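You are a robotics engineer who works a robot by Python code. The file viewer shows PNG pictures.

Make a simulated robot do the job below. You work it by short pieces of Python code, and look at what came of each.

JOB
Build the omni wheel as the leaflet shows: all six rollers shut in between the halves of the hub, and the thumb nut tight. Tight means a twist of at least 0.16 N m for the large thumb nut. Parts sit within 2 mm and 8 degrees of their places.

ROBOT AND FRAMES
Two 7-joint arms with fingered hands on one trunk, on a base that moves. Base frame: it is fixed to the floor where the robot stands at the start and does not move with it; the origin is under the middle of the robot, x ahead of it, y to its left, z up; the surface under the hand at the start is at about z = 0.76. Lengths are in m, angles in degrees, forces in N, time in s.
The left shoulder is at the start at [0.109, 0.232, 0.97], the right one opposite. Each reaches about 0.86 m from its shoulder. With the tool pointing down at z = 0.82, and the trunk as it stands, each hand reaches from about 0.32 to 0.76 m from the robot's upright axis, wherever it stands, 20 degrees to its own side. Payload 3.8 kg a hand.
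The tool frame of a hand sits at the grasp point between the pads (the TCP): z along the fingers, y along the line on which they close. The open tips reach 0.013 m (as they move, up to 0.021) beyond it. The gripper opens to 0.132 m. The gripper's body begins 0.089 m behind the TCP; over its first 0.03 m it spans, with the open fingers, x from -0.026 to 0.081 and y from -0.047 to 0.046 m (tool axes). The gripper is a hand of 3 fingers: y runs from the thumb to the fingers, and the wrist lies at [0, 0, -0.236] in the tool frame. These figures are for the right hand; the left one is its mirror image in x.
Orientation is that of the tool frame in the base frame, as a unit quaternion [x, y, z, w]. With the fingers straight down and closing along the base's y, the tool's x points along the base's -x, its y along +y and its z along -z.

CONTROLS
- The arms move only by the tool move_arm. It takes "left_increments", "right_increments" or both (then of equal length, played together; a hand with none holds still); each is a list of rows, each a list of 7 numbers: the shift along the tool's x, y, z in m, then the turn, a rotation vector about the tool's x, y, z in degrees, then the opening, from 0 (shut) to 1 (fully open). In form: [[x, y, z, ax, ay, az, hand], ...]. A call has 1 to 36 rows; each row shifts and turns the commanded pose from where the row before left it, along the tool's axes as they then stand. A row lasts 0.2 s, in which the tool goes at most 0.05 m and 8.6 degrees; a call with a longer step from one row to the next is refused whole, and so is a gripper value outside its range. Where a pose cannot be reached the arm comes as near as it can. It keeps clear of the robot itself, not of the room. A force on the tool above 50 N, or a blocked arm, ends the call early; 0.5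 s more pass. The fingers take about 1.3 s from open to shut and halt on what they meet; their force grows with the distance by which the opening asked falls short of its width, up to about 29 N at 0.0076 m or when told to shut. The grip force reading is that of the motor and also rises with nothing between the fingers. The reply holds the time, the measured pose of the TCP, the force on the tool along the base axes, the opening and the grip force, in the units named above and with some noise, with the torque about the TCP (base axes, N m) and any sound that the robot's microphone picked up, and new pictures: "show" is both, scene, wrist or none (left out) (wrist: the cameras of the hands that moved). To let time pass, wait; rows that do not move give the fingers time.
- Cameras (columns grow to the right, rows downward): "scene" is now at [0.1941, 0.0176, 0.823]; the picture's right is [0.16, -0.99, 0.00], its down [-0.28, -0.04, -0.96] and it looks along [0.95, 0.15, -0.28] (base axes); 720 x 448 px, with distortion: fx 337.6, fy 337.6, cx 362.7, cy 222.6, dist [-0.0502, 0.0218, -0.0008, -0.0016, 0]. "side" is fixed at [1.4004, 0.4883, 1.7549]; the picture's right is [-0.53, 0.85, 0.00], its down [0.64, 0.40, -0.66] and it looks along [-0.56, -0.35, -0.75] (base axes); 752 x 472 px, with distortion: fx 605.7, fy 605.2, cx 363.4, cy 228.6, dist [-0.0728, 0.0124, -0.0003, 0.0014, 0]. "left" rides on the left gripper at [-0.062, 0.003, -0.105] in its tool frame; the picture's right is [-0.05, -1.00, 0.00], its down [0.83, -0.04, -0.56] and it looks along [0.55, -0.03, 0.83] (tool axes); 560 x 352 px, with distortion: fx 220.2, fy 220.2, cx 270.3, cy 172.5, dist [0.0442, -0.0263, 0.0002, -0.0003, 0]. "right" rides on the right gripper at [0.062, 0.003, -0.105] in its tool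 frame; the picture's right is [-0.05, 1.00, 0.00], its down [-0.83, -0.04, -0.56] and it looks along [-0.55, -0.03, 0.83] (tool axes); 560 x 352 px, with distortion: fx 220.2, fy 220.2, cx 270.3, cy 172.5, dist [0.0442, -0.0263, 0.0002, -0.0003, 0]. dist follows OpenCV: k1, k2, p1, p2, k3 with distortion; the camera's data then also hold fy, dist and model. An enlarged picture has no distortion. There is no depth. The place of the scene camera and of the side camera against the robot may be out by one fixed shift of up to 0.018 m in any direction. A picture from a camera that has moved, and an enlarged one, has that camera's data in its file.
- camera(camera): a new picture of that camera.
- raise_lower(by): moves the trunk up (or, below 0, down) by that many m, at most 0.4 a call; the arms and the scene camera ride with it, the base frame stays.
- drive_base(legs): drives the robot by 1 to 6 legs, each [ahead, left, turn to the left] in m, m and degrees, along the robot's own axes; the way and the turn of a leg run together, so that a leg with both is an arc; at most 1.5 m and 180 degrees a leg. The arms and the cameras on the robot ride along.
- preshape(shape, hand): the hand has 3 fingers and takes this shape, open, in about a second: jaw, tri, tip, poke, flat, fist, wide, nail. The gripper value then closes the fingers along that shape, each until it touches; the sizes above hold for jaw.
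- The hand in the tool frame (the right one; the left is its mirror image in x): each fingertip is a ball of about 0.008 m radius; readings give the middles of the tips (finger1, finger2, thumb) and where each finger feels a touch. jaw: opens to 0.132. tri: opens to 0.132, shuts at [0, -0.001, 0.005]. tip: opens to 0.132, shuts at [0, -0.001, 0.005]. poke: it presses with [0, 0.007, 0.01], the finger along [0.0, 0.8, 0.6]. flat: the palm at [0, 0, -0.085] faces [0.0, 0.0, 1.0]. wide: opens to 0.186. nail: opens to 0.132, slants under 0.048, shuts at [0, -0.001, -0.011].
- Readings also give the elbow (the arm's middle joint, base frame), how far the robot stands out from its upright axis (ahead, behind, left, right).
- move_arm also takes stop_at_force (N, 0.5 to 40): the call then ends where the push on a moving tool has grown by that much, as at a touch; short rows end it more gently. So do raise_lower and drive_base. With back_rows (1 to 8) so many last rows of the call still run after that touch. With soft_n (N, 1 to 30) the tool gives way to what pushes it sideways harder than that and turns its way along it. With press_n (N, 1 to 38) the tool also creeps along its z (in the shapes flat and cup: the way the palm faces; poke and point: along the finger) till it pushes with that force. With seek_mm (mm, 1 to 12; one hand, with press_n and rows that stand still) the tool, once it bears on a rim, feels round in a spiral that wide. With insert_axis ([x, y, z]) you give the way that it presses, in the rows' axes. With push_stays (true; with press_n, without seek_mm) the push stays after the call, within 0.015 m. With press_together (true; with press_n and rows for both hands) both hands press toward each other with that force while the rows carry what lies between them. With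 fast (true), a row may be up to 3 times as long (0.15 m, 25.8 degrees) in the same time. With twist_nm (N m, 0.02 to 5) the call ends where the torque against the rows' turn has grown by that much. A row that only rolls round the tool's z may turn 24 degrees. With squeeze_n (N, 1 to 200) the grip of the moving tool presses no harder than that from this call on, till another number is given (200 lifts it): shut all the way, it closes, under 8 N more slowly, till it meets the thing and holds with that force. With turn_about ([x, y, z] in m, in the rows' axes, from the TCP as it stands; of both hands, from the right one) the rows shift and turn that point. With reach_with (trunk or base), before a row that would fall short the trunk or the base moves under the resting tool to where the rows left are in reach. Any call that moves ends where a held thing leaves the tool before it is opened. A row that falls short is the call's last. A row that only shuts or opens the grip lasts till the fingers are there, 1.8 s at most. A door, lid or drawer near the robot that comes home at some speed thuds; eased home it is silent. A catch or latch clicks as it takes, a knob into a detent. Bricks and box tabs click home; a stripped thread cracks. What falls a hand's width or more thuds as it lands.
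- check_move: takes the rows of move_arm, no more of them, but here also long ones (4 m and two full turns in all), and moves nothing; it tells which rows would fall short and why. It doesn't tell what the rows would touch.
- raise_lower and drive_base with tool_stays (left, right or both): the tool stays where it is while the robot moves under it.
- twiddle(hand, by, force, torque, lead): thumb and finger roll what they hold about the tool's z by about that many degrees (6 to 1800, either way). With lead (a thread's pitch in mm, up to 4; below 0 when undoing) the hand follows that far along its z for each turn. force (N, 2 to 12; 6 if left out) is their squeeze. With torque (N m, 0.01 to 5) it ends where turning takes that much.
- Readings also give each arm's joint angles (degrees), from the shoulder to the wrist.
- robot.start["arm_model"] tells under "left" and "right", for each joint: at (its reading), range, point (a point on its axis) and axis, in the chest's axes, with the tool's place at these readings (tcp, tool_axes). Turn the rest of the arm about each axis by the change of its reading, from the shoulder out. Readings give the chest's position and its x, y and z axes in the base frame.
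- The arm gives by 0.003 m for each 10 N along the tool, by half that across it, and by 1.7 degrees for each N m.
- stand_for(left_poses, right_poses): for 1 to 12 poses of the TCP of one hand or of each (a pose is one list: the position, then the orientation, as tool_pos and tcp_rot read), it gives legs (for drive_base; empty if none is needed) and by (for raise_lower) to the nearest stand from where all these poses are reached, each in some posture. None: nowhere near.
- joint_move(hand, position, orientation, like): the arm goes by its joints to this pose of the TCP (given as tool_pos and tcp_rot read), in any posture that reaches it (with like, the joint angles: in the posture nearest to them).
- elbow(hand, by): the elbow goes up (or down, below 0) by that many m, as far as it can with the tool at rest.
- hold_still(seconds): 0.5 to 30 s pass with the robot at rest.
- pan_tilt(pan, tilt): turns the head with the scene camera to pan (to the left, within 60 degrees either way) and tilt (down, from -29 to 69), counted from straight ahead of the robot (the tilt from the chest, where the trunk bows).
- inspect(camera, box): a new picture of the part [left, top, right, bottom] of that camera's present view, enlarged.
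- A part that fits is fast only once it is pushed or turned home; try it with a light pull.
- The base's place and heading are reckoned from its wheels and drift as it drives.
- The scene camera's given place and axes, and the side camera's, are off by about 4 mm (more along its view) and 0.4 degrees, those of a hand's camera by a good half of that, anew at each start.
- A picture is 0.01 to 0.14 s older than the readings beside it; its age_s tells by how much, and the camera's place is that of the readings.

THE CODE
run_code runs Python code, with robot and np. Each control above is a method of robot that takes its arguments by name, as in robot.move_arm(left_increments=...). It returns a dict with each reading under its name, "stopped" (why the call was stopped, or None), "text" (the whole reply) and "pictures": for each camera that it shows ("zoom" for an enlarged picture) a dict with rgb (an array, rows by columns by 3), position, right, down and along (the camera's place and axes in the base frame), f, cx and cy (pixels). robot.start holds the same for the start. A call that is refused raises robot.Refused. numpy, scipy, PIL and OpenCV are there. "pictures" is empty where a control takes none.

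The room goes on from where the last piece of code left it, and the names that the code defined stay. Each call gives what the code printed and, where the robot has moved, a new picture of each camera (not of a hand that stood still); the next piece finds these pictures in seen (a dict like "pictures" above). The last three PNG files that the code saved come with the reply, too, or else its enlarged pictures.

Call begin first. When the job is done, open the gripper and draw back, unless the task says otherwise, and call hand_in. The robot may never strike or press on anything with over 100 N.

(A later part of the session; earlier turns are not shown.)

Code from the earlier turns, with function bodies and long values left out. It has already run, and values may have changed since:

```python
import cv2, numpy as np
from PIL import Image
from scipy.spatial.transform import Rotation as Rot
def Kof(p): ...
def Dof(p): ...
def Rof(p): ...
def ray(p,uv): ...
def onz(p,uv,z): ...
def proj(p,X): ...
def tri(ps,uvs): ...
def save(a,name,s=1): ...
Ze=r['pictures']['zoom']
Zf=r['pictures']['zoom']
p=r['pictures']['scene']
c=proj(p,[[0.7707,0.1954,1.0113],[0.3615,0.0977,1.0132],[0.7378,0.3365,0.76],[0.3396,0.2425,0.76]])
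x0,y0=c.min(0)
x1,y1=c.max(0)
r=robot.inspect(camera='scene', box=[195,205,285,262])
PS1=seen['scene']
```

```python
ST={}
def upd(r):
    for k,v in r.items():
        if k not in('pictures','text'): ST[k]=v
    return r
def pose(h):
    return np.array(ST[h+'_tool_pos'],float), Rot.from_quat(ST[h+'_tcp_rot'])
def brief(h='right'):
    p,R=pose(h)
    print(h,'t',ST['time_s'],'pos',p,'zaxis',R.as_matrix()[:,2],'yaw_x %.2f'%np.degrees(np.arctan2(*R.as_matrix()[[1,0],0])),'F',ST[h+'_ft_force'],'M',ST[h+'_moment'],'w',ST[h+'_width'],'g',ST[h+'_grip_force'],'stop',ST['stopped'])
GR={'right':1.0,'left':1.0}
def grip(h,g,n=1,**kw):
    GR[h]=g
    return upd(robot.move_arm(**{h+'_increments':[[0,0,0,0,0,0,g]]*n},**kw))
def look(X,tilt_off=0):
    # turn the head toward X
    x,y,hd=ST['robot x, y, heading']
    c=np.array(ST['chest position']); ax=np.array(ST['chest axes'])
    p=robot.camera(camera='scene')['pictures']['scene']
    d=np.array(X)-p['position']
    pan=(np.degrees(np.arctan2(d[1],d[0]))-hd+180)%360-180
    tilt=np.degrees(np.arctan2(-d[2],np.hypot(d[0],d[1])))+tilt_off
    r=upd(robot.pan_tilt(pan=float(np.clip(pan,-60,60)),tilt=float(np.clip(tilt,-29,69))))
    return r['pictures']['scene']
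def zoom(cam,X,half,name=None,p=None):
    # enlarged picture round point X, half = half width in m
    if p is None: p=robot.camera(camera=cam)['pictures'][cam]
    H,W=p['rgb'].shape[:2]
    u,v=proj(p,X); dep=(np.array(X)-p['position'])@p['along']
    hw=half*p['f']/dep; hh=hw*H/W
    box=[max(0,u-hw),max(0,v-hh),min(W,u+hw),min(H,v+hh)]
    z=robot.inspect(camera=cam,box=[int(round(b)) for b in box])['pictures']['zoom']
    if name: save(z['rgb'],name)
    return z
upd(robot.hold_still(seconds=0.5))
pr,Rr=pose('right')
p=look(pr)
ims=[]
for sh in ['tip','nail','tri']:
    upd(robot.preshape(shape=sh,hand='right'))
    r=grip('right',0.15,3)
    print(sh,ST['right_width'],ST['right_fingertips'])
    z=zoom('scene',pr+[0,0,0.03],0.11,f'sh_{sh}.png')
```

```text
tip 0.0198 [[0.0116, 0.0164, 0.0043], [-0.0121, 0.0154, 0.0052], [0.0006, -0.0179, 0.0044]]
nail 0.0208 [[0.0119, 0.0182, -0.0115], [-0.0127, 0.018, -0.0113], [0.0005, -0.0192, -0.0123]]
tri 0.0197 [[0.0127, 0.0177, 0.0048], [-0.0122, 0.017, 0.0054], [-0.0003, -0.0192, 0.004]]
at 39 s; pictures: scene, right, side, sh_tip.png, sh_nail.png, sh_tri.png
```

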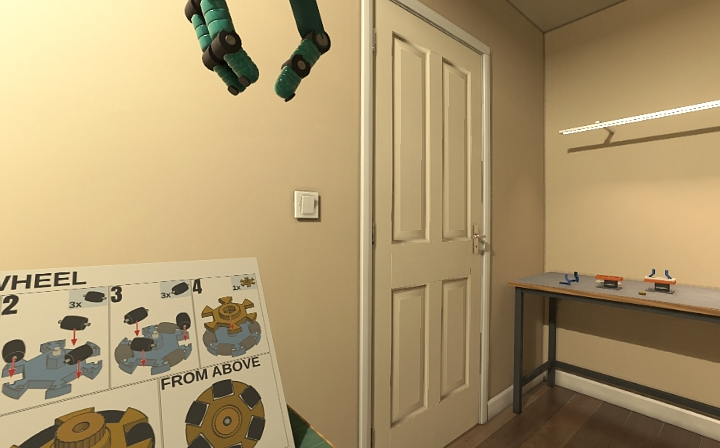

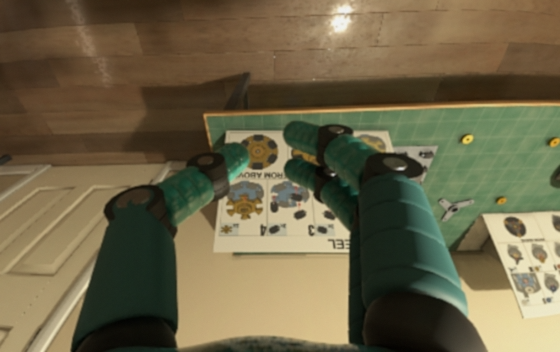

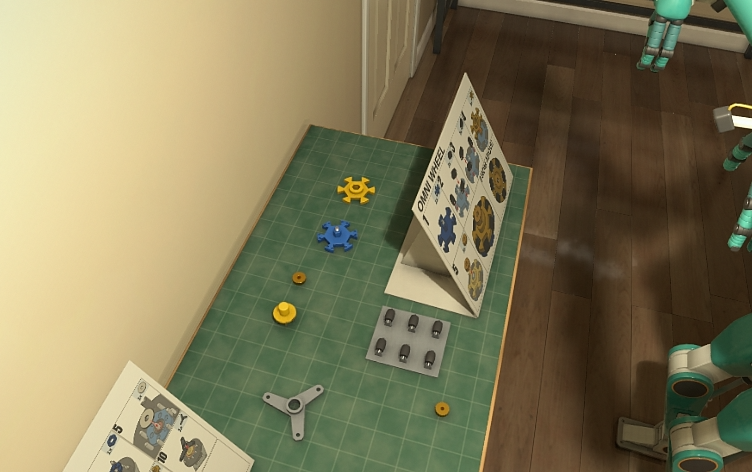

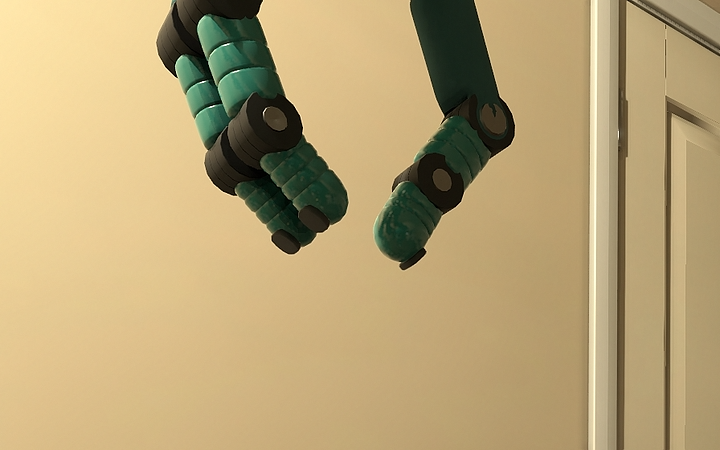

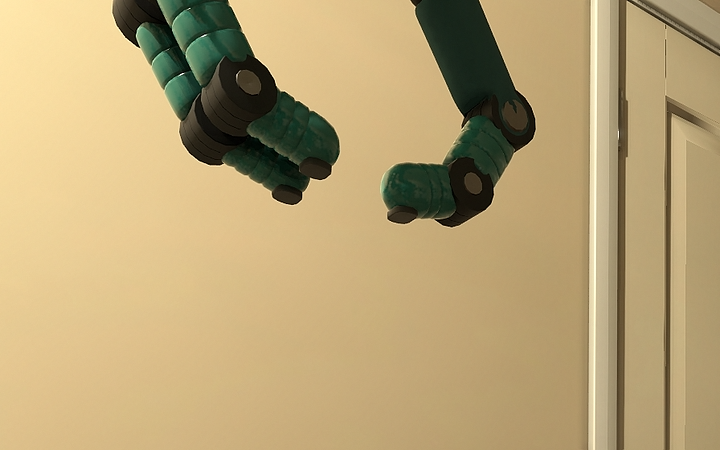

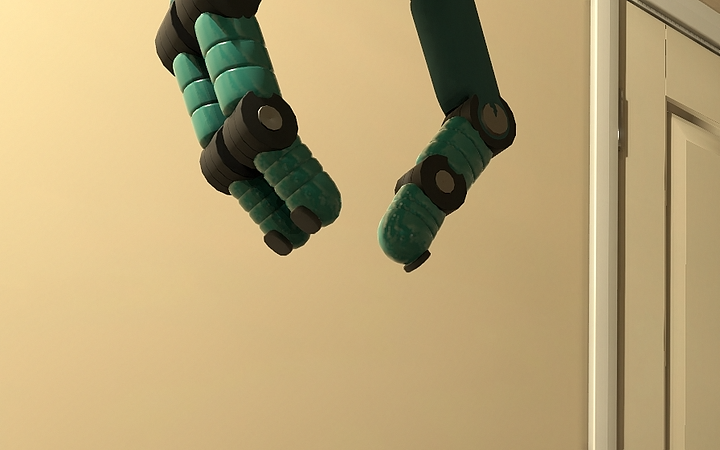

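```python
LM={'lt_far':(0.7707,0.1954,1.0113),'lt_near':(0.3615,0.0977,1.0132),'lb_far':(0.7378,0.3365,0.76),'lb_near':(0.3396,0.2425,0.76),'tabB':(0.278,0.2688,0.76),'tabA':(0.4321,-0.2825,0.76),'nut2':(0.944,0.3643,0.76)}
def fit2d(A,B):
    # B ~ R A + t
    A=np.array(A)[:,:2];B=np.array(B)[:,:2];a=A.mean(0);b=B.mean(0)
    H=(A-a).T@(B-b);th=np.arctan2(H[0,1]-H[1,0],H[0,0]+H[1,1]);R=np.array([[np.cos(th),-np.sin(th)],[np.sin(th),np.cos(th)]])
    t=b-R@a
    return th,R,t,(A@R.T+t-B)
obs=[onz(PS1,(281,274),0.76),onz(PS1,(574,283),0.76),onz(PS1,(630,304),0.76),onz(PS1,(152,260),0.76)]
th,R,t,e=fit2d(obs,[LM['lb_far'],LM['lb_near'],LM['tabB'],LM['nut2']])
print(np.degrees(th),t,e)
x,y,hd=ST['robot x, y, heading']; print('true pose',R@[x,y]+t,hd+np.degrees(th))
upd(robot.preshape(shape='jaw',hand='right')); GR['right']=1
r=upd(robot.drive_base(legs=[[0,0,80],[-0.68,-0.1,0]])); print(ST['robot x, y, heading'])
r=upd(robot.pan_tilt(pan=-40,tilt=25))
```

```text
4.442060901604124 [ 0.0746 -0.0325] [[-0.0027  0.0007]
 [-0.0005 -0.0021]
 [ 0.0035  0.002 ]
 [-0.0003 -0.0006]]
true pose [0.4405 0.8936] -72.75793909839588
[-0.2168, 0.7268, 4.8]
at 49 s; pictures: scene, right, left, side
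```

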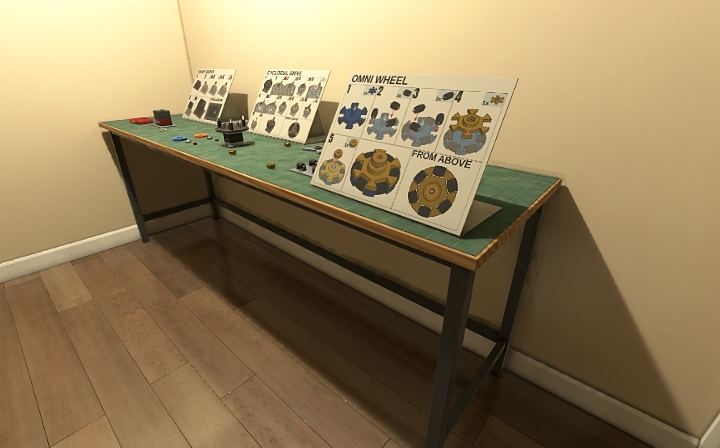

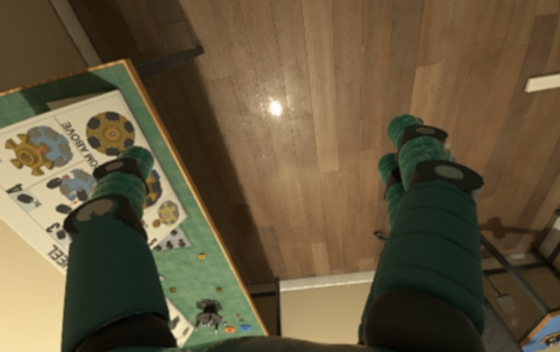

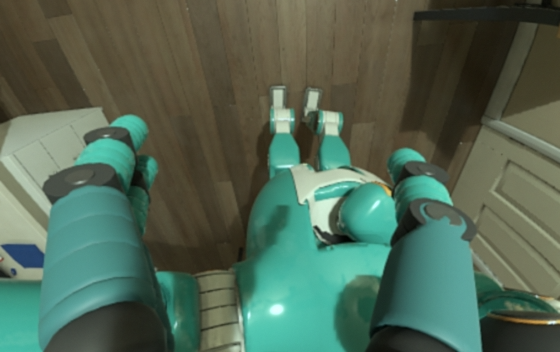

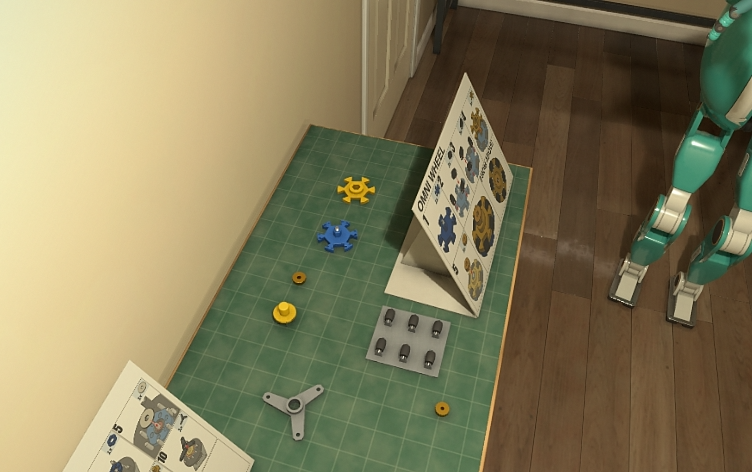

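```python
LOC={}
def localize(p,d):
    obs=[onz(p,uv,LM[k][2]) for k,uv in d.items()]
    th,R,t,e=fit2d(obs,[LM[k] for k in d])
    LOC.update(th=th,R=R,t=t)
    x,y,hd=ST['robot x, y, heading']; print('drift',np.degrees(th),t,'res',np.abs(e).max(),'true pose',R@[x,y]+t,hd+np.degrees(th))
def truepose():
    x,y,hd=ST['robot x, y, heading']; return LOC['R']@[x,y]+LOC['t'],hd+np.degrees(LOC['th'])
def t2o(X):
    X=np.array(X,float).copy(); X[...,:2]=(X[...,:2]-LOC['t'])@LOC['R']; return X
def o2t(X):
    X=np.array(X,float).copy(); X[...,:2]=X[...,:2]@LOC['R'].T+LOC['t']; return X
TU=np.array([0.964,0.266]);TU/=np.linalg.norm(TU);TV=np.array([-TU[1],TU[0]]);TO=np.array([0.278,0.2688]);THD=np.degrees(np.arctan2(TU[1],TU[0]))
def uv2t(u,v,z=0.76): return np.r_[TO+u*TU+v*TV,z]
def t2uv(X): d=np.array(X)[:2]-TO; return np.array([d@TU,d@TV,X[2] if len(X)>2 else 0])
def go(u,v):
    p,hd=truepose(); d=uv2t(u,v)[:2]-p; c,s=np.cos(np.radians(hd)),np.sin(np.radians(hd))
    r=upd(robot.drive_base(legs=[[float(c*d[0]+s*d[1]),float(-s*d[0]+c*d[1]),0]])); print('go',r['stopped'],t2uv(truepose()[0]),truepose()[1]); return r
def turn(hd):
    r=upd(robot.drive_base(legs=[[0,0,float(hd-truepose()[1])]])); print('turn',r['stopped'],t2uv(truepose()[0]),truepose()[1]); return r
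localize(seen['scene'],{'lb_far':(311,184),'lb_near':(460,236),'tabB':(475,260),'tabA':(562,178),'nut2':(271,168)})
print(t2uv(truepose()[0]))
go(-0.42,-0.12)
r=upd(robot.pan_tilt(pan=0,tilt=30))
```

```text
drift 2.5744153272662236 [ 0.0501 -0.0236] res 0.022255472886019534 true pose [-0.1995  0.6926] 7.374415327266224
[-0.3476  0.5356  0.    ]
go None [-0.409  -0.1146  0.    ] 7.674415327266223
at 56 s; pictures: scene, right, left, side
```

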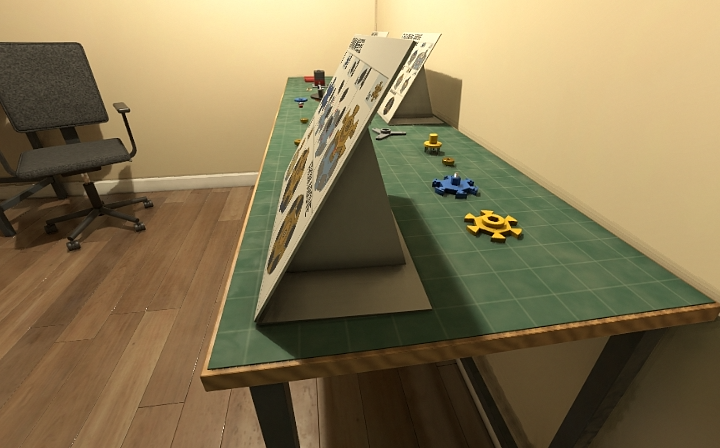

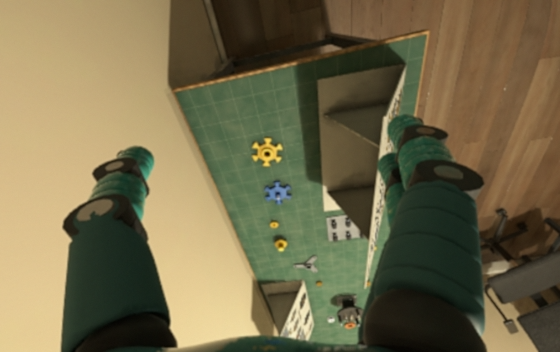

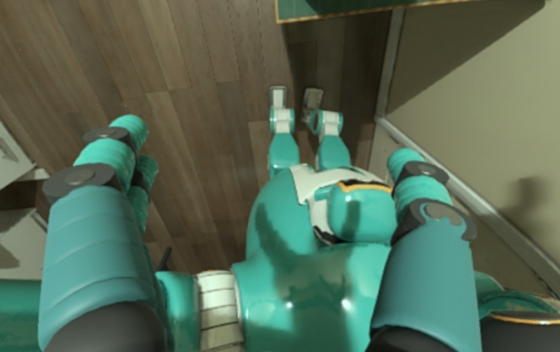

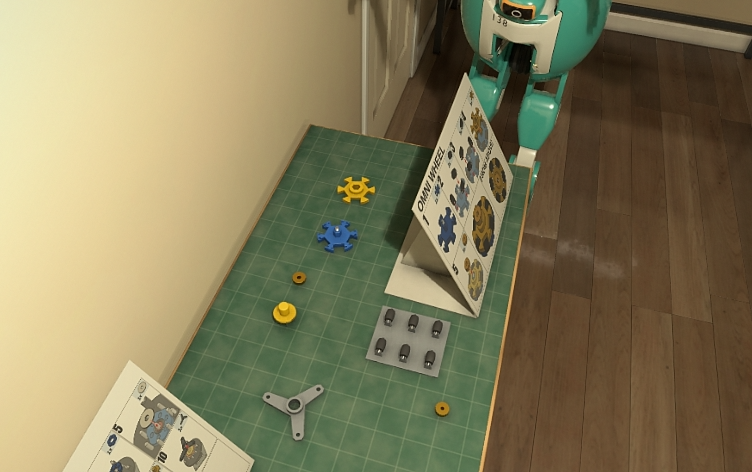

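```python
LM.update(yellow=(0.5685,-0.050,0.772),bluestud=(0.7125,-0.007,0.795),nut1=(0.8465,-0.012,0.768))
localize(seen['scene'],{'lb_near':(256,323),'tabB':(201,374),'yellow':(494,220),'nut1':(448.5,160)})
print(t2uv(truepose()[0]))
go(-0.29,-0.13)
def rows_to(p0,R0,p1,R1,g,step=0.02,astep=6,nmin=1):
    p1=np.array(p1,float);rv=(R0.inv()*R1).as_rotvec()
    n=int(max(nmin,np.ceil(np.linalg.norm(p1-p0)/step),np.ceil(np.degrees(np.linalg.norm(rv))/astep)))
    rows=[];R=R0
    for i in range(n):
        rows.append([float(a) for a in np.r_[R.inv().apply((p1-p0)/n),np.degrees(rv)/n,g]])
        R=R*Rot.from_rotvec(rv/n)
    return rows
def move(h,p1,R1=None,g=None,step=0.02,astep=6,hold=0,**kw):
    p0,R0=pose(h)
    if R1 is None: R1=R0
    if g is not None: GR[h]=g
    rows=rows_to(p0,R0,p1,R1,GR[h],step,astep)+[[0,0,0,0,0,0,GR[h]]]*hold
    for i in range(0,len(rows),36):
        r=upd(robot.move_arm(**{h+'_increments':rows[i:i+36]},**kw))
        if r['stopped']: print('STOPPED',r['stopped']); break
    return r
def err(h,p1,R1):
    p,R=pose(h); return (np.array(p1)-p)*1000, np.degrees((R1*R.inv()).as_rotvec())
def check(h,p1,R1):
    p0,R0=pose(h)
    rows=rows_to(p0,R0,p1,R1,GR[h],0.05,15)
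    print(robot.check_move(**{h+'_increments':rows})['text'])
def Rdown(yaw_y,tilt=0):
    # tool z down, tool y at heading yaw_y (odometry frame); tilt: finger tips lean toward +y
    a=np.radians(yaw_y); y=np.array([np.cos(a),np.sin(a),0]); z=np.array([0,0,-1.]); x=np.cross(y,z)
    return Rot.from_matrix(np.c_[x,y,z])*Rot.from_euler('x',-tilt,degrees=True)
B=t2o(LM['bluestud'])
p=look(B)
z=zoom('scene',B-[0,0,0.02],0.07,'b.png',p)
hd=ST['robot x, y, heading'][2]
check('right',[B[0],B[1],0.90],Rdown(hd+90))
check('right',[B[0],B[1],0.78],Rdown(hd+90))
print(ST['chest position'],ST['stands out'])
```

```text
drift 1.0897191634012675 [0.0373 0.0074] res 0.007593288435468359 true pose [-0.0967  0.0838] 6.189719163401267
[-0.4104 -0.0786  0.    ]
go None [-0.2946 -0.1301  0.    ] 5.889719163401267
right hand would fall short: row 8 (row 8: the arm is stretched; short by 0.008 m and 0.0 degrees; the last pose is in reach with the trunk moved by -0.05 m; with reach_with the robot looks for a place from which the rows are in reach)
right fingertips at the last pose, as now bent (base frame): [[0.657, 0.045, 0.893], [0.681, 0.047, 0.893], [0.682, -0.101, 0.895]]
right hand would fall short: row 10 (row 10: the arm is stretched; short by 0.034 m and 0.0 degrees; the last pose is in reach with the trunk moved by -0.15 m; with reach_with the robot looks for a place from which the rows are in reach)
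right fingertips at the last pose, as now bent (base frame): [[0.657, 0.045, 0.773], [0.681, 0.047, 0.773], [0.681, -0.101, 0.775]]
[0.0013, 0.06, 1.1584] [0.481, 0.28, 0.488, 0.316]
at 60 s; pictures: scene, right, left, side, b.png
```

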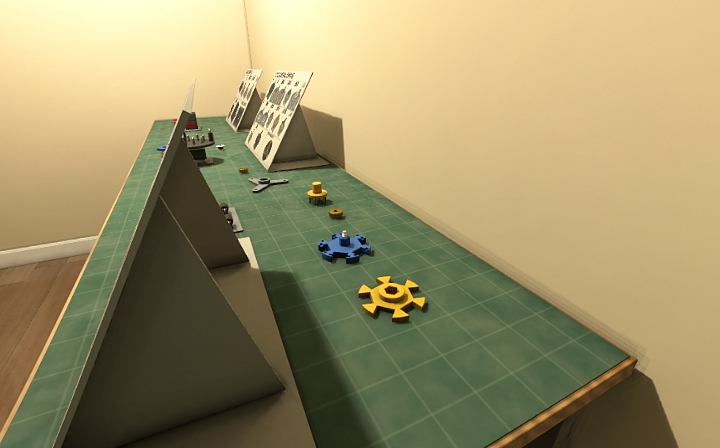

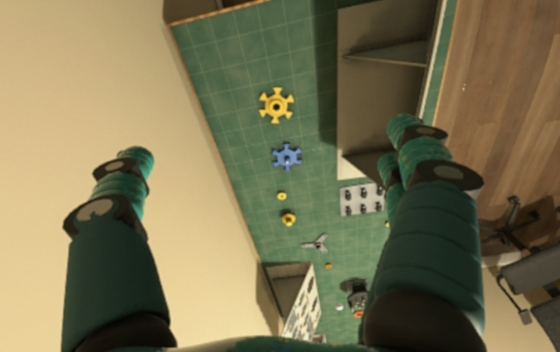

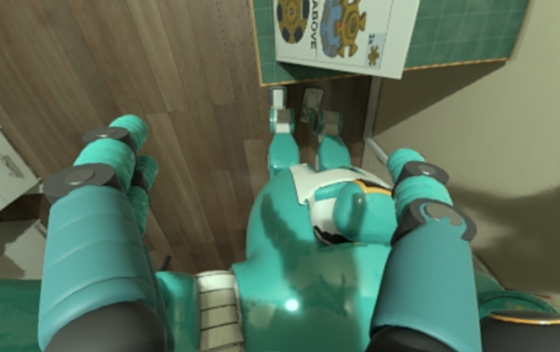

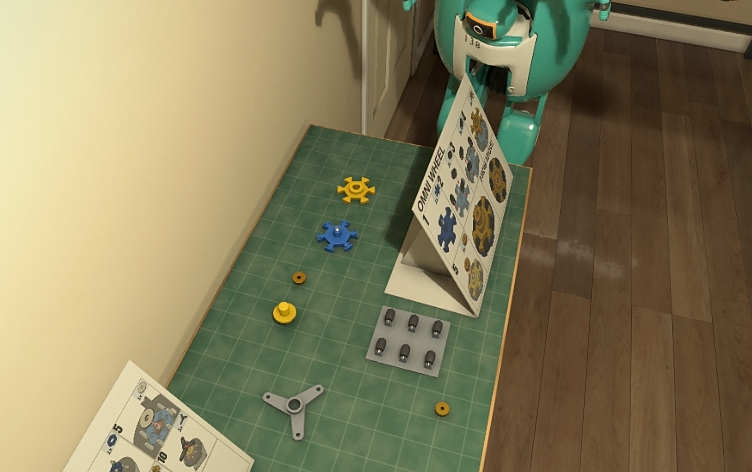

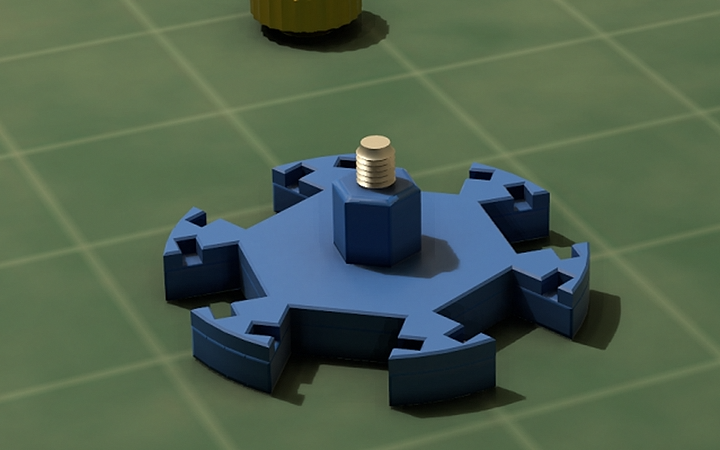

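```python
from scipy.optimize import least_squares
Zb2=z
def pk(k,r,t,zz,pose3):
    # point in pocket k: r radial, t tangential; pose3=(x,y,z0,ang)
    a=pose3[3]+k*np.pi/3
    return np.array([pose3[0]+r*np.cos(a)-t*np.sin(a),pose3[1]+r*np.sin(a)+t*np.cos(a),pose3[2]+zz])
inner=[(324,325),(449,315),(299,124),(416,114),(451,122),(521,194),(524,225),(476,304),(229,245),(298,319),(277,137),(227,217)]
outer=[(333,391),(455,379),(295,67),(414,55),(513,87),(583,160),(598,241),(549,325),(160,282),(231,356),(205,116),(153,199)]
I=onz(Zf,inner,0.772);O=onz(Zf,outer,0.772)
c=np.r_[I,O].mean(0);print(c)
for i in range(6):
    a,b=I[2*i]-c,I[2*i+1]-c;A,Bq=O[2*i]-c,O[2*i+1]-c
    m=(a+b)/2;M=(A+Bq)/2
    print('ang %.1f  inner ap %.1f  w %.1f | outer ap %.1f w %.1f R %.1f'%(np.degrees(np.arctan2(M[1],M[0])),1e3*np.linalg.norm(m),1e3*np.linalg.norm(a-b),1e3*np.linalg.norm(M),1e3*np.linalg.norm(A-Bq),1e3*np.linalg.norm(A)))
def height(p,uv,xy):
    d=ray(p,uv)[0];o=p['position'];t=((np.array(xy[:2])-o[:2])@d[:2])/(d[:2]@d[:2]);return o[2]+t*d[2]
print('thick',0.772-height(Zf,(334,426),O[0]),0.772-height(Zf,(457,414),O[1]),'stud',height(Zf,(370,135),c)-0.772)
S=onz(Zf,[(301,359),(327,358),(302,377),(329,375),(452,346),(480,344),(454,364),(482,362)],0.772)-c
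M=(O[0]+O[1])/2-c;M/=np.linalg.norm(M);print(np.c_[S@M,S@np.cross([0,0,1],M)]*1e3)
P=onz(Zf,[(325,178),(355,202),(398,198),(418,166)],0.788);print(np.linalg.norm(P[0]-P[3]),np.linalg.norm(P[1]-P[2]),(P[0]+P[3])/2-c, height(Zf,(371.5,172),c)-0.772)
```

```text
[ 0.7148 -0.0059  0.772 ]
ang 38.8  inner ap 25.1  w 23.6 | outer ap 41.0 w 22.9 R 42.7
ang -141.0  inner ap 25.9  w 22.7 | outer ap 41.0 w 23.3 R 42.4
ang 158.7  inner ap 26.2  w 23.0 | outer ap 40.9 w 23.3 R 42.7
ang 99.5  inner ap 26.7  w 21.5 | outer ap 41.3 w 22.7 R 43.1
ang -21.2  inner ap 25.8  w 22.9 | outer ap 41.2 w 23.0 R 43.0
ang -80.5  inner ap 26.1  w 22.1 | outer ap 41.1 w 23.0 R 42.6
thick 0.010379467066624959 0.010399976160751834 stud 0.02439587947616062
[[ 32.6974 -16.7348]
 [ 33.0329 -11.8757]
 [ 37.064  -16.912 ]
 [ 37.1806 -11.8574]
 [ 32.9061  11.6735]
 [ 33.0444  16.9414]
 [ 37.3015  11.6178]
 [ 37.4405  16.8738]]
0.017727778755809834 0.008121934415984248 [0.0016 0.0011 0.016 ] 0.013801502212584471
at 60 s; pictures: none, as the robot has not moved
```

```python
grip('right',0.3)
r=upd(robot.raise_lower(by=-0.15)); brief(); print(t2uv(o2t(ST['right_elbow'])),ST['chest position'],ST['stands out'])
Bc=onz(Zb2,(375.5,142),0.795);print(Bc,B)
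Rg=Rdown(98)
move('right',[Bc[0]-0.08,Bc[1]-0.02,0.95],Rg); brief(); print(t2uv(o2t(ST['right_elbow'])))
move('right',[Bc[0],Bc[1],0.86],Rg,hold=2); brief(); print(t2uv(o2t(ST['right_elbow'])),ST['right_joint angles'],err('right',[Bc[0],Bc[1],0.86],Rg))
p=look(Bc+[0,0,0.02])
zs=zoom('scene',Bc+[0,0,0.02],0.1,'a.png',p)
zr=zoom('right',Bc,0.07,'b.png')
```

```text
right t 64.0 pos [ 0.4374 -0.0856  1.0523] zaxis [-0.0002  0.004  -1.    ] yaw_x -174.96 F [-0.5, 0.3, -0.4] M [-0.01, -0.01, -0.01] w 0.0406 g 0.0 stop None
[-0.0344 -0.1544  1.1502] [0.0497, 0.0637, 1.0058] [0.48, 0.289, 0.494, 0.31]
[ 0.6696 -0.0302  0.795 ] [ 0.6748 -0.0272  0.795 ]
right t 66.5 pos [ 0.5892 -0.0525  0.9494] zaxis [-0.0016 -0.0061 -1.    ] yaw_x -172.20 F [0.3, 0.5, 0.6] M [-0.01, -0.01, 0.03] w 0.0406 g 0.0 stop None
[ 0.0318 -0.1981  1.0987]
right t 68.5 pos [ 0.669  -0.0288  0.8609] zaxis [-0.002  -0.0001 -1.    ] yaw_x -172.20 F [0.3, -0.4, -1.1] M [-0.02, 0.0, 0.0] w 0.0406 g 0.2 stop None
[ 0.0678 -0.2613  1.0617] [139.3, -5.6, 107.0, 55.4, 84.6, 96.7, 66.9] (array([ 0.5981, -1.3707, -0.9   ]), array([ 0.008 , -0.1143,  0.2042]))
at 70 s; pictures: scene, right, left, side, a.png, b.png
```

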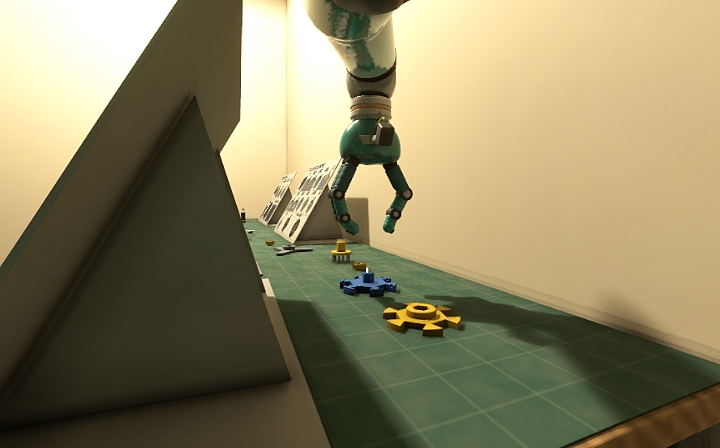

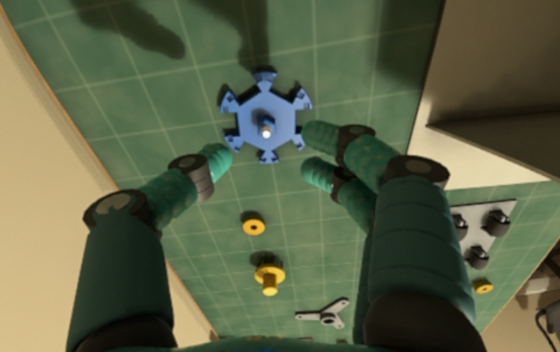

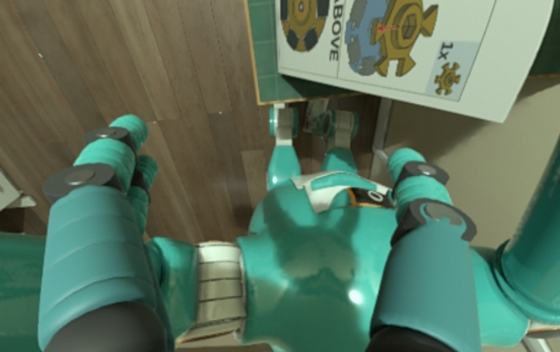

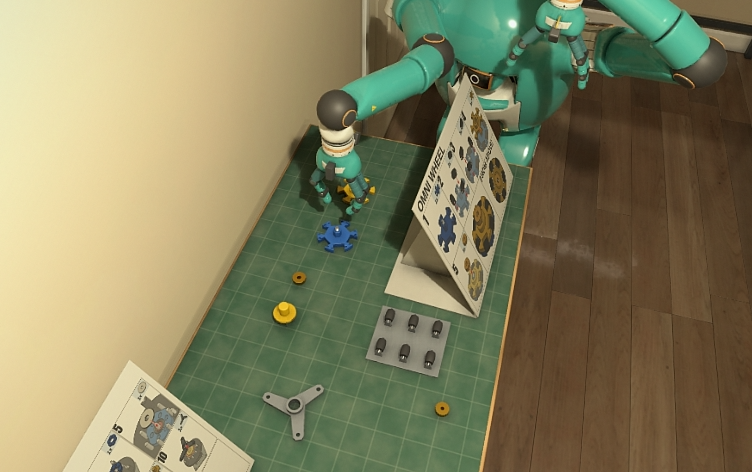

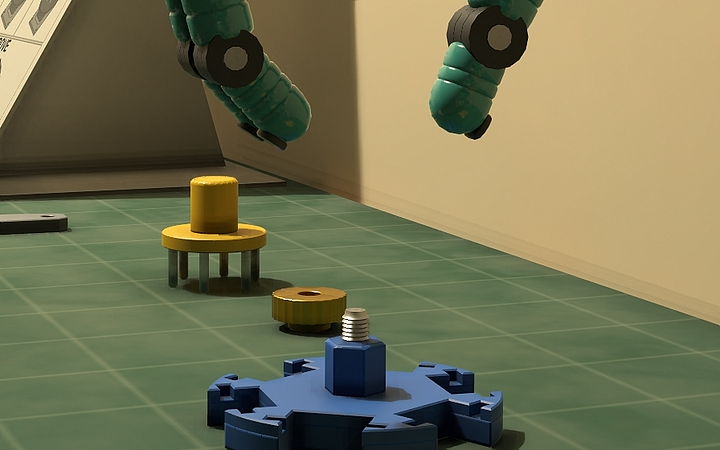

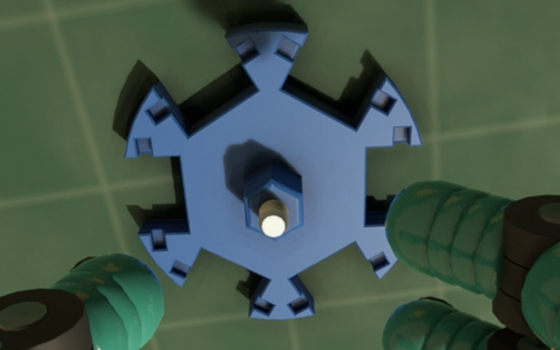

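```python
print(tri([zs,zr],[(355.5,310.5),(273,224)]))
print(tri([Zb2,zr],[(375.5,142),(273,224)]))
print(tri([Zb2,zs],[(375.5,142),(355.5,310.5)]))
I=onz(zr,[(188,135),(259,91),(281,90),(357,130),(366,147),(171,155)],0.771)
O=onz(zr,[(157,81),(225,37),(309,34),(383,72),(424,147),(125,157),(139,236),(181,287),(250,317),(315,315),(380,278)],0.771)
f=least_squares(lambda q:np.hypot(O[:,0]-q[0],O[:,1]-q[1])-q[2],[0.67,-0.03,0.04]);print(f.x,f.fun)
r=upd(robot.elbow(hand='right',by=0.06)); brief(); print(t2uv(o2t(ST['right_elbow'])),ST['right_joint angles'])
```

```text
(array([ 0.6866, -0.0313,  0.7866]), [np.float64(0.0008034840731230018), np.float64(0.0008034840731229949)])
(array([ 0.6864, -0.0317,  0.7868]), [np.float64(0.0011946409373524368), np.float64(0.0011946409373524217)])
(array([ 0.6865, -0.0325,  0.7865]), [np.float64(0.0003955260776700372), np.float64(0.00039552607767006677)])
[ 0.6835 -0.0304  0.0433] [ 0.0002 -0.0001 -0.0003  0.0002  0.0002 -0.     -0.      0.     -0.      0.0002 -0.0003]
right t 71.1 pos [ 0.6693 -0.0287  0.8608] zaxis [ 0.  0. -1.] yaw_x -172.20 F [-0.2, 0.3, -0.3] M [0.0, 0.0, -0.02] w 0.041 g 0.0 stop None
[ 0.0598 -0.2787  1.1201] [149.5, 1.2, 137.3, 55.0, 59.3, 82.6, 71.2]
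at 71 s; pictures: scene, side
```

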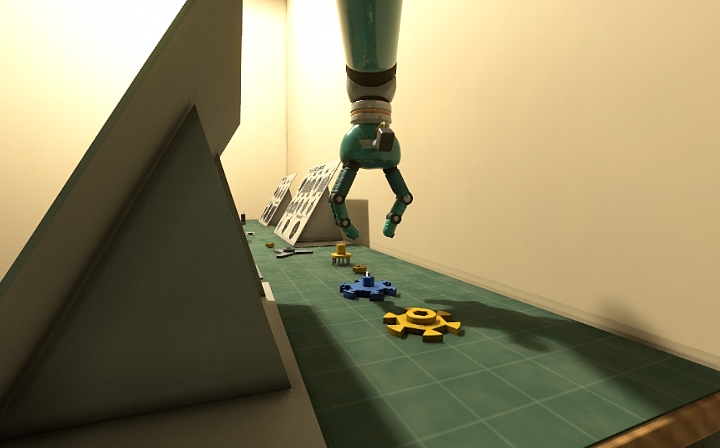

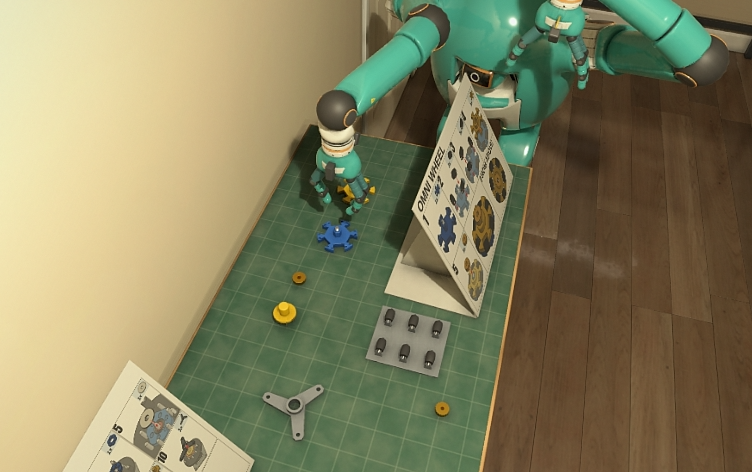

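```python
grip('right',0.22)
tgt=np.array([0.686,-0.031,0.812])
move('right',tgt,Rg,hold=2); brief(); print(err('right',tgt,Rg),t2uv(o2t(ST['right_elbow'])),ST['right_fingertips'])
zs=zoom('scene',[0.686,-0.031,0.79],0.07,'a.png')
zr=zoom('right',[0.686,-0.031,0.775],0.06,'b.png')
```

```text
right t 73.4 pos [ 0.6855 -0.0308  0.8127] zaxis [ 0.  0. -1.] yaw_x -171.62 F [0.3, 0.2, 0.1] M [0.02, -0.02, -0.01] w 0.0287 g 0.0 stop None
(array([ 0.5, -0.2, -0.7]), array([ 0.    ,  0.    , -0.3754])) [ 0.0772 -0.2867  1.0722] [[0.0128, 0.022, 0.0041], [-0.0118, 0.0218, 0.0051], [0.001, -0.0229, 0.004]]
at 73 s; pictures: scene, right, side, a.png, b.png
```

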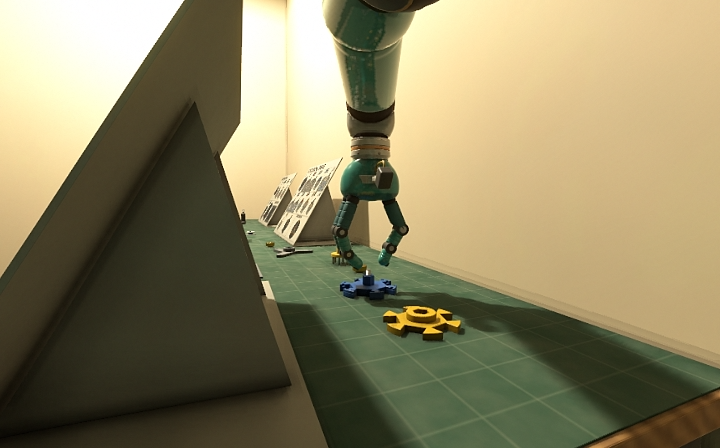

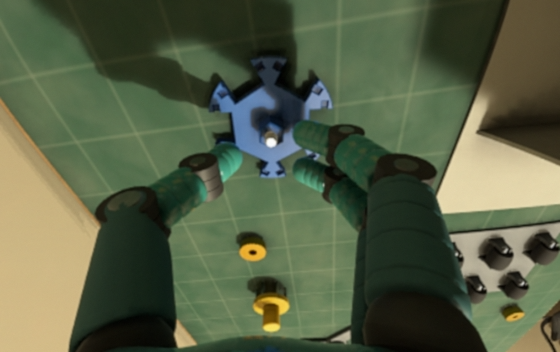

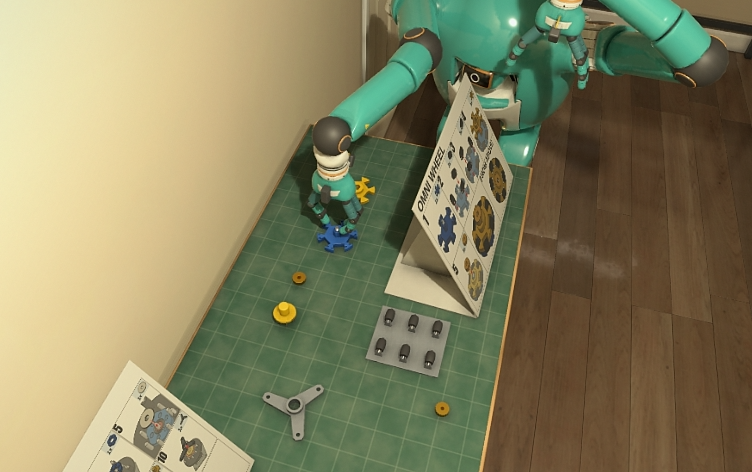

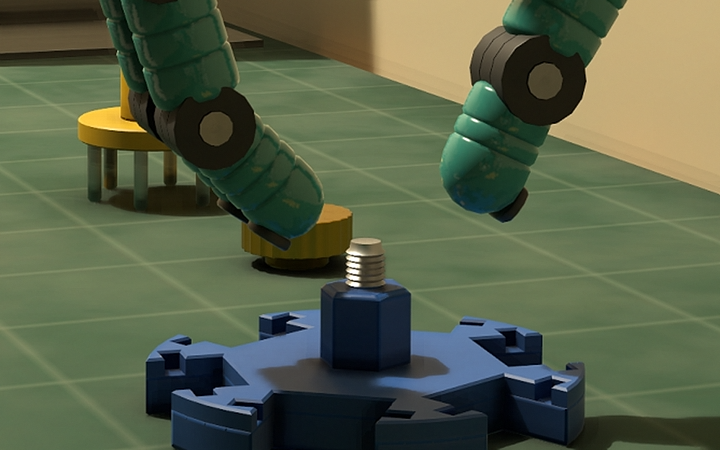

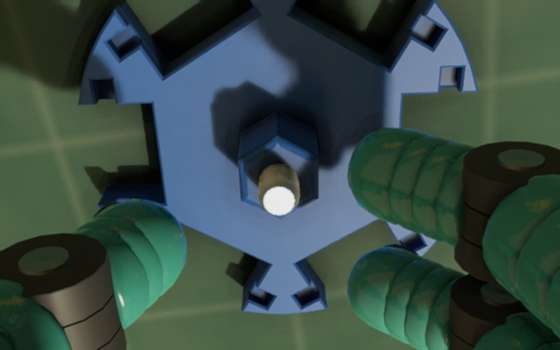

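```python
def tips(h='right'):
    p,R=pose(h); return p+R.apply(np.array(ST[h+'_fingertips']))
def overlay(p,name,balls=(),lines=(),pts=(),s=1.5,gamma=1.0):
    im=np.asarray(p['rgb']).astype(np.float32)
    if gamma!=1: im=255*(im/255)**gamma
    im=cv2.resize(im.astype(np.uint8),None,fx=s,fy=s,interpolation=cv2.INTER_CUBIC).copy()
    f=lambda uv:tuple(int(round(((a+0.5)*s-0.5)*16)) for a in uv)
    for X,rad in balls:
        uv=proj(p,X);dep=(np.array(X)-p['position'])@p['along']
        cv2.circle(im,f(uv),int(rad*p['f']/dep*s*16),(255,0,0),1,cv2.LINE_AA,4)
    for L in lines:
        uv=proj(p,L).reshape(-1,2)
        for a,b in zip(uv[:-1],uv[1:]): cv2.line(im,f(a),f(b),(255,60,60),1,cv2.LINE_AA,4)
    for X in pts:
        cv2.circle(im,f(proj(p,X)),32,(255,0,255),1,cv2.LINE_AA,4)
    Image.fromarray(im).save(name)
overlay(zs,'a.png',[(t,0.008) for t in tips()])
overlay(zr,'b.png',[(t,0.008) for t in tips()])
print(tri([zs,zr],[(366,241),(279,200)]))
```

```text
(array([ 0.6865, -0.0316,  0.7868]), [np.float64(0.0006065790880688585), np.float64(0.0006065790880689057)])
at 73 s; pictures: a.png, b.png
```

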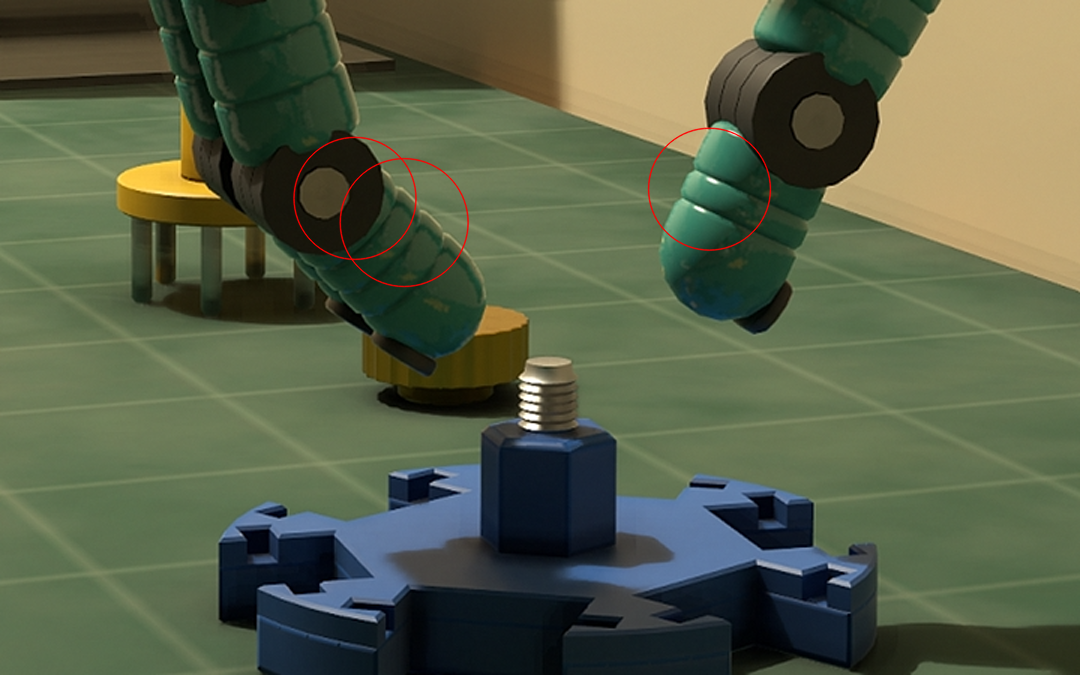

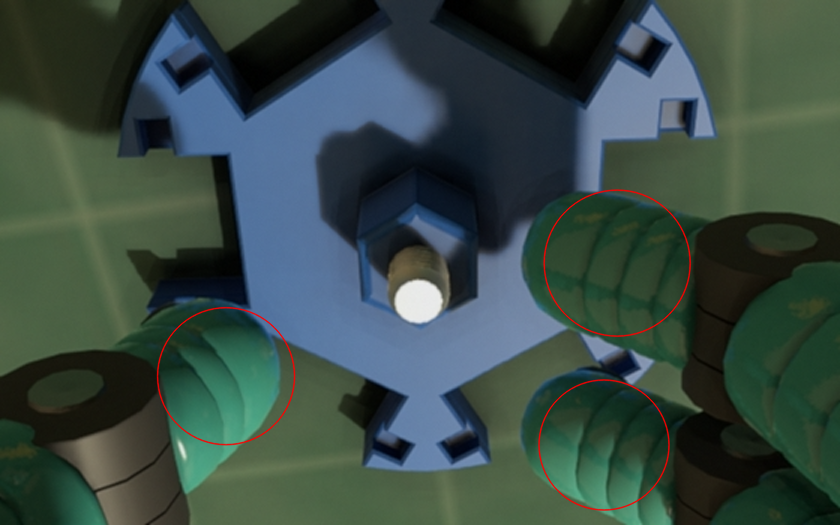

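```python
Sx=onz(zr,(279,200),0.7955)+[0,0.0022,0];print(Sx)
tgt=np.array([Sx[0],Sx[1],0.80])
move('right',tgt,Rg,hold=1); brief()
r=move('right',[Sx[0],Sx[1],0.776],Rg,step=0.001,stop_at_force=2.5); brief(); print(r['text'])
zs=zoom('scene',[0.686,-0.031,0.78],0.07,'a.png')
zr=zoom('right',[0.684,-0.031,0.775],0.06,'b.png')
```

```text
[ 0.6825 -0.0292  0.7955]
right t 74.1 pos [ 0.6835 -0.0281  0.7997] zaxis [ 0.002   0.0001 -1.    ] yaw_x -172.09 F [-0.2, 0.9, 0.2] M [-0.03, 0.01, 0.01] w 0.0287 g 0.0 stop None
STOPPED stopped in row 16 (right hand): the force on the tool changed by as much as was asked; the commanded pose now lies on the row's line, as far along as the tool got
right t 77.8 pos [ 0.6818 -0.0304  0.7857] zaxis [ 0.002   0.0001 -1.    ] yaw_x -172.09 F [-0.2, 0.1, -0.2] M [0.01, 0.03, 0.03] w 0.03 g 0.1 stop stopped in row 16 (right hand): the force on the tool changed by as much as was asked; the commanded pose now lies on the row's line, as far along as the tool got
time_s: 77.8
left_tool_pos: [0.3164, 0.2469, 1.0722]
left_tcp_rot: [-0.043, 0.999, 0.0, 0.001]
left_ft_force: [-0.8, 0.3, 0.2]
left_moment: [-0.01, 0.01, 0.02]
left_width: 0.1319
left_grip_force: 0.1
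left_shape: jaw
left_fingertips: [[-0.0115, 0.0736, 0.0046], [0.0115, 0.0731, 0.0054], [0.0001, -0.0755, 0.0049]]
left_joint angles: [143.2, 72.3, -51.9, 115.6, -45.2, 115.3, 1.1]
left_elbow: [0.28, 0.5063, 1.161]
right_tool_pos: [0.6818, -0.0304, 0.7857]
right_tcp_rot: [-0.069, 0.998, 0.0, 0.001]
right_ft_force: [-0.2, 0.1, -0.2]
right_moment: [0.01, 0.03, 0.03]
right_width: 0.03
right_grip_force: 0.1
right_shape: jaw
right_fingertips: [[0.0126, 0.0232, 0.0045], [-0.0124, 0.0232, 0.0046], [0.001, -0.0229, 0.004]]
right_joint angles: [138.4, -2.5, 125.7, 52.3, 72.8, 82.1, 69.6]
right_elbow: [0.3863, 0.0049, 1.0564]
right joints allow a turn about the tool's z of: [100.0, -240.0]
trunk travel left (down, up): [-0.302, 0.179]
robot x, y, heading: [-0.0074, 0.0578, 4.8]
stands out: [0.723, 0.289, 0.493, 0.316]
chest position: [0.0502, 0.0646, 1.0035]
chest axes: [[0.8415, 0.0717, -0.5354], [-0.0849, 0.9964, 0.0], [0.5335, 0.0455, 0.8446]]
head pan, tilt: [-13.3, 4.3]
stopped in row 16 (right hand): the force on the tool changed by as much as was asked; the commanded pose now lies on the row's line, as far along as the tool got
at 78 s; pictures: scene, right, side, a.png, b.png
```

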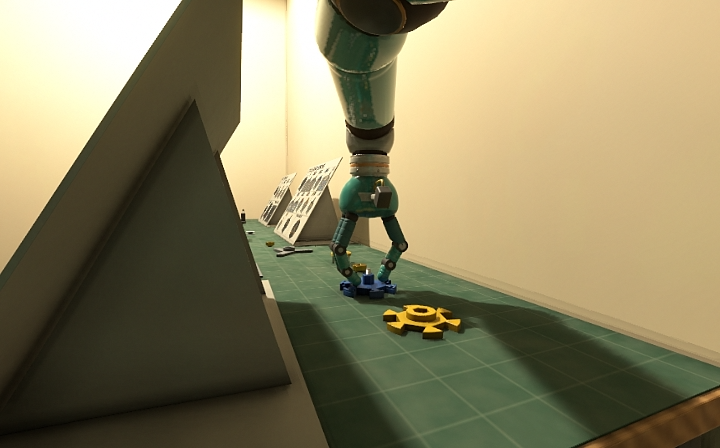

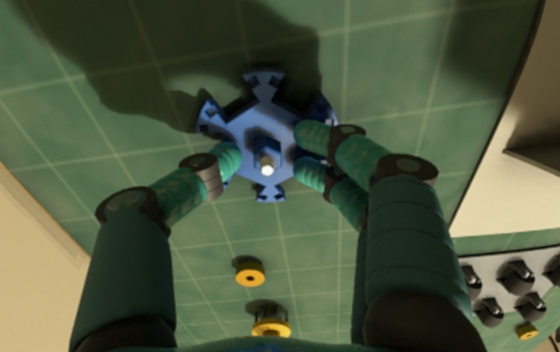

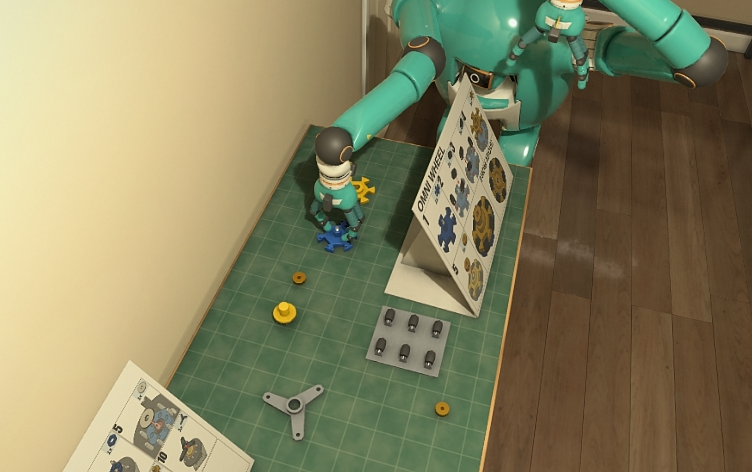

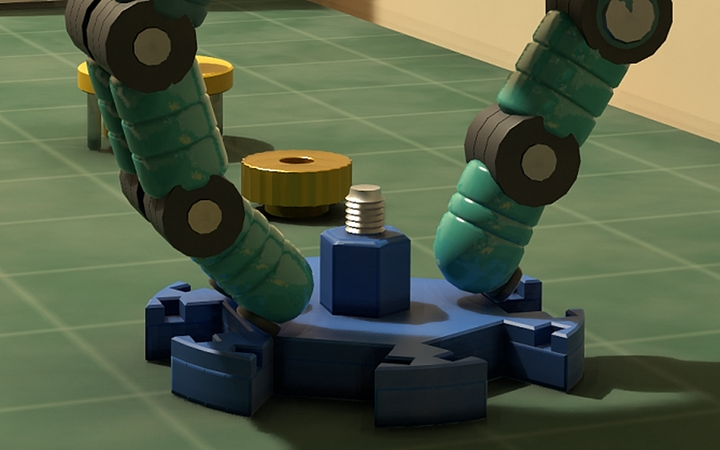

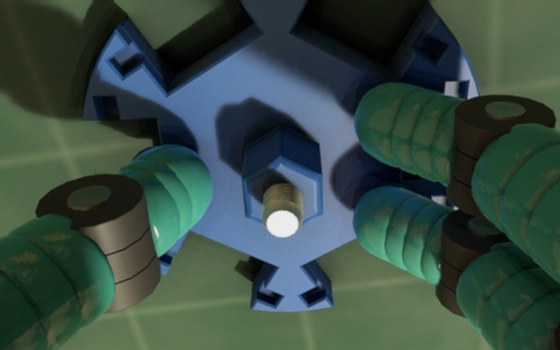

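```python
def rel(h,d,**kw):
    p,R=pose(h); return move(h,p+np.array(d),R,**kw)
rel('right',[0.0005,0.0003,0.0008]); brief()
r=grip('right',0.0,1,squeeze_n=12); r=grip('right',0.0,3); brief(); print(ST['right_fingertips'],[ (k,v) for k,v in ST.items() if 'touch' in k])
r=rel('right',[0,0,0.015],step=0.002,stop_at_force=6); brief()
upd(robot.hold_still(seconds=1)); brief()
zs=zoom('scene',[0.686,-0.031,0.785],0.07,'a.png')
zr=zoom('right',[0.684,-0.031,0.79],0.06,'b.png')
```

```text
right t 78.2 pos [ 0.6825 -0.0293  0.7888] zaxis [ 0.002   0.0001 -1.    ] yaw_x -172.09 F [-0.2, -0.3, -0.5] M [-0.03, 0.01, -0.01] w 0.0301 g 0.0 stop None
right t 80.5 pos [ 0.6825 -0.0295  0.7887] zaxis [ 0.002   0.0001 -1.    ] yaw_x -172.09 F [0.1, -0.4, 0.4] M [0.03, 0.02, -0.03] w 0.0067 g 8.3 stop None
[[0.0122, 0.0061, 0.0054], [-0.0124, 0.0109, 0.0044], [0.0007, -0.0133, 0.0034]] [('right_touch', [[0.0051, 0.0036, 0.0048], [-0.0062, 0.0088, 0.0047], [-0.0004, -0.0075, 0.0046]])]
right t 82.4 pos [ 0.682  -0.0299  0.8015] zaxis [ 0.002   0.0001 -1.    ] yaw_x -172.09 F [0.5, 0.5, 0.1] M [0.0, -0.02, 0.0] w 0.0067 g 8.3 stop None
right t 83.4 pos [ 0.682  -0.0298  0.8013] zaxis [ 0.002   0.0001 -1.    ] yaw_x -172.09 F [0.1, 0.6, -1.4] M [0.0, 0.0, 0.0] w 0.0067 g 8.8 stop None
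at 83 s; pictures: scene, right, side, a.png, b.png
```

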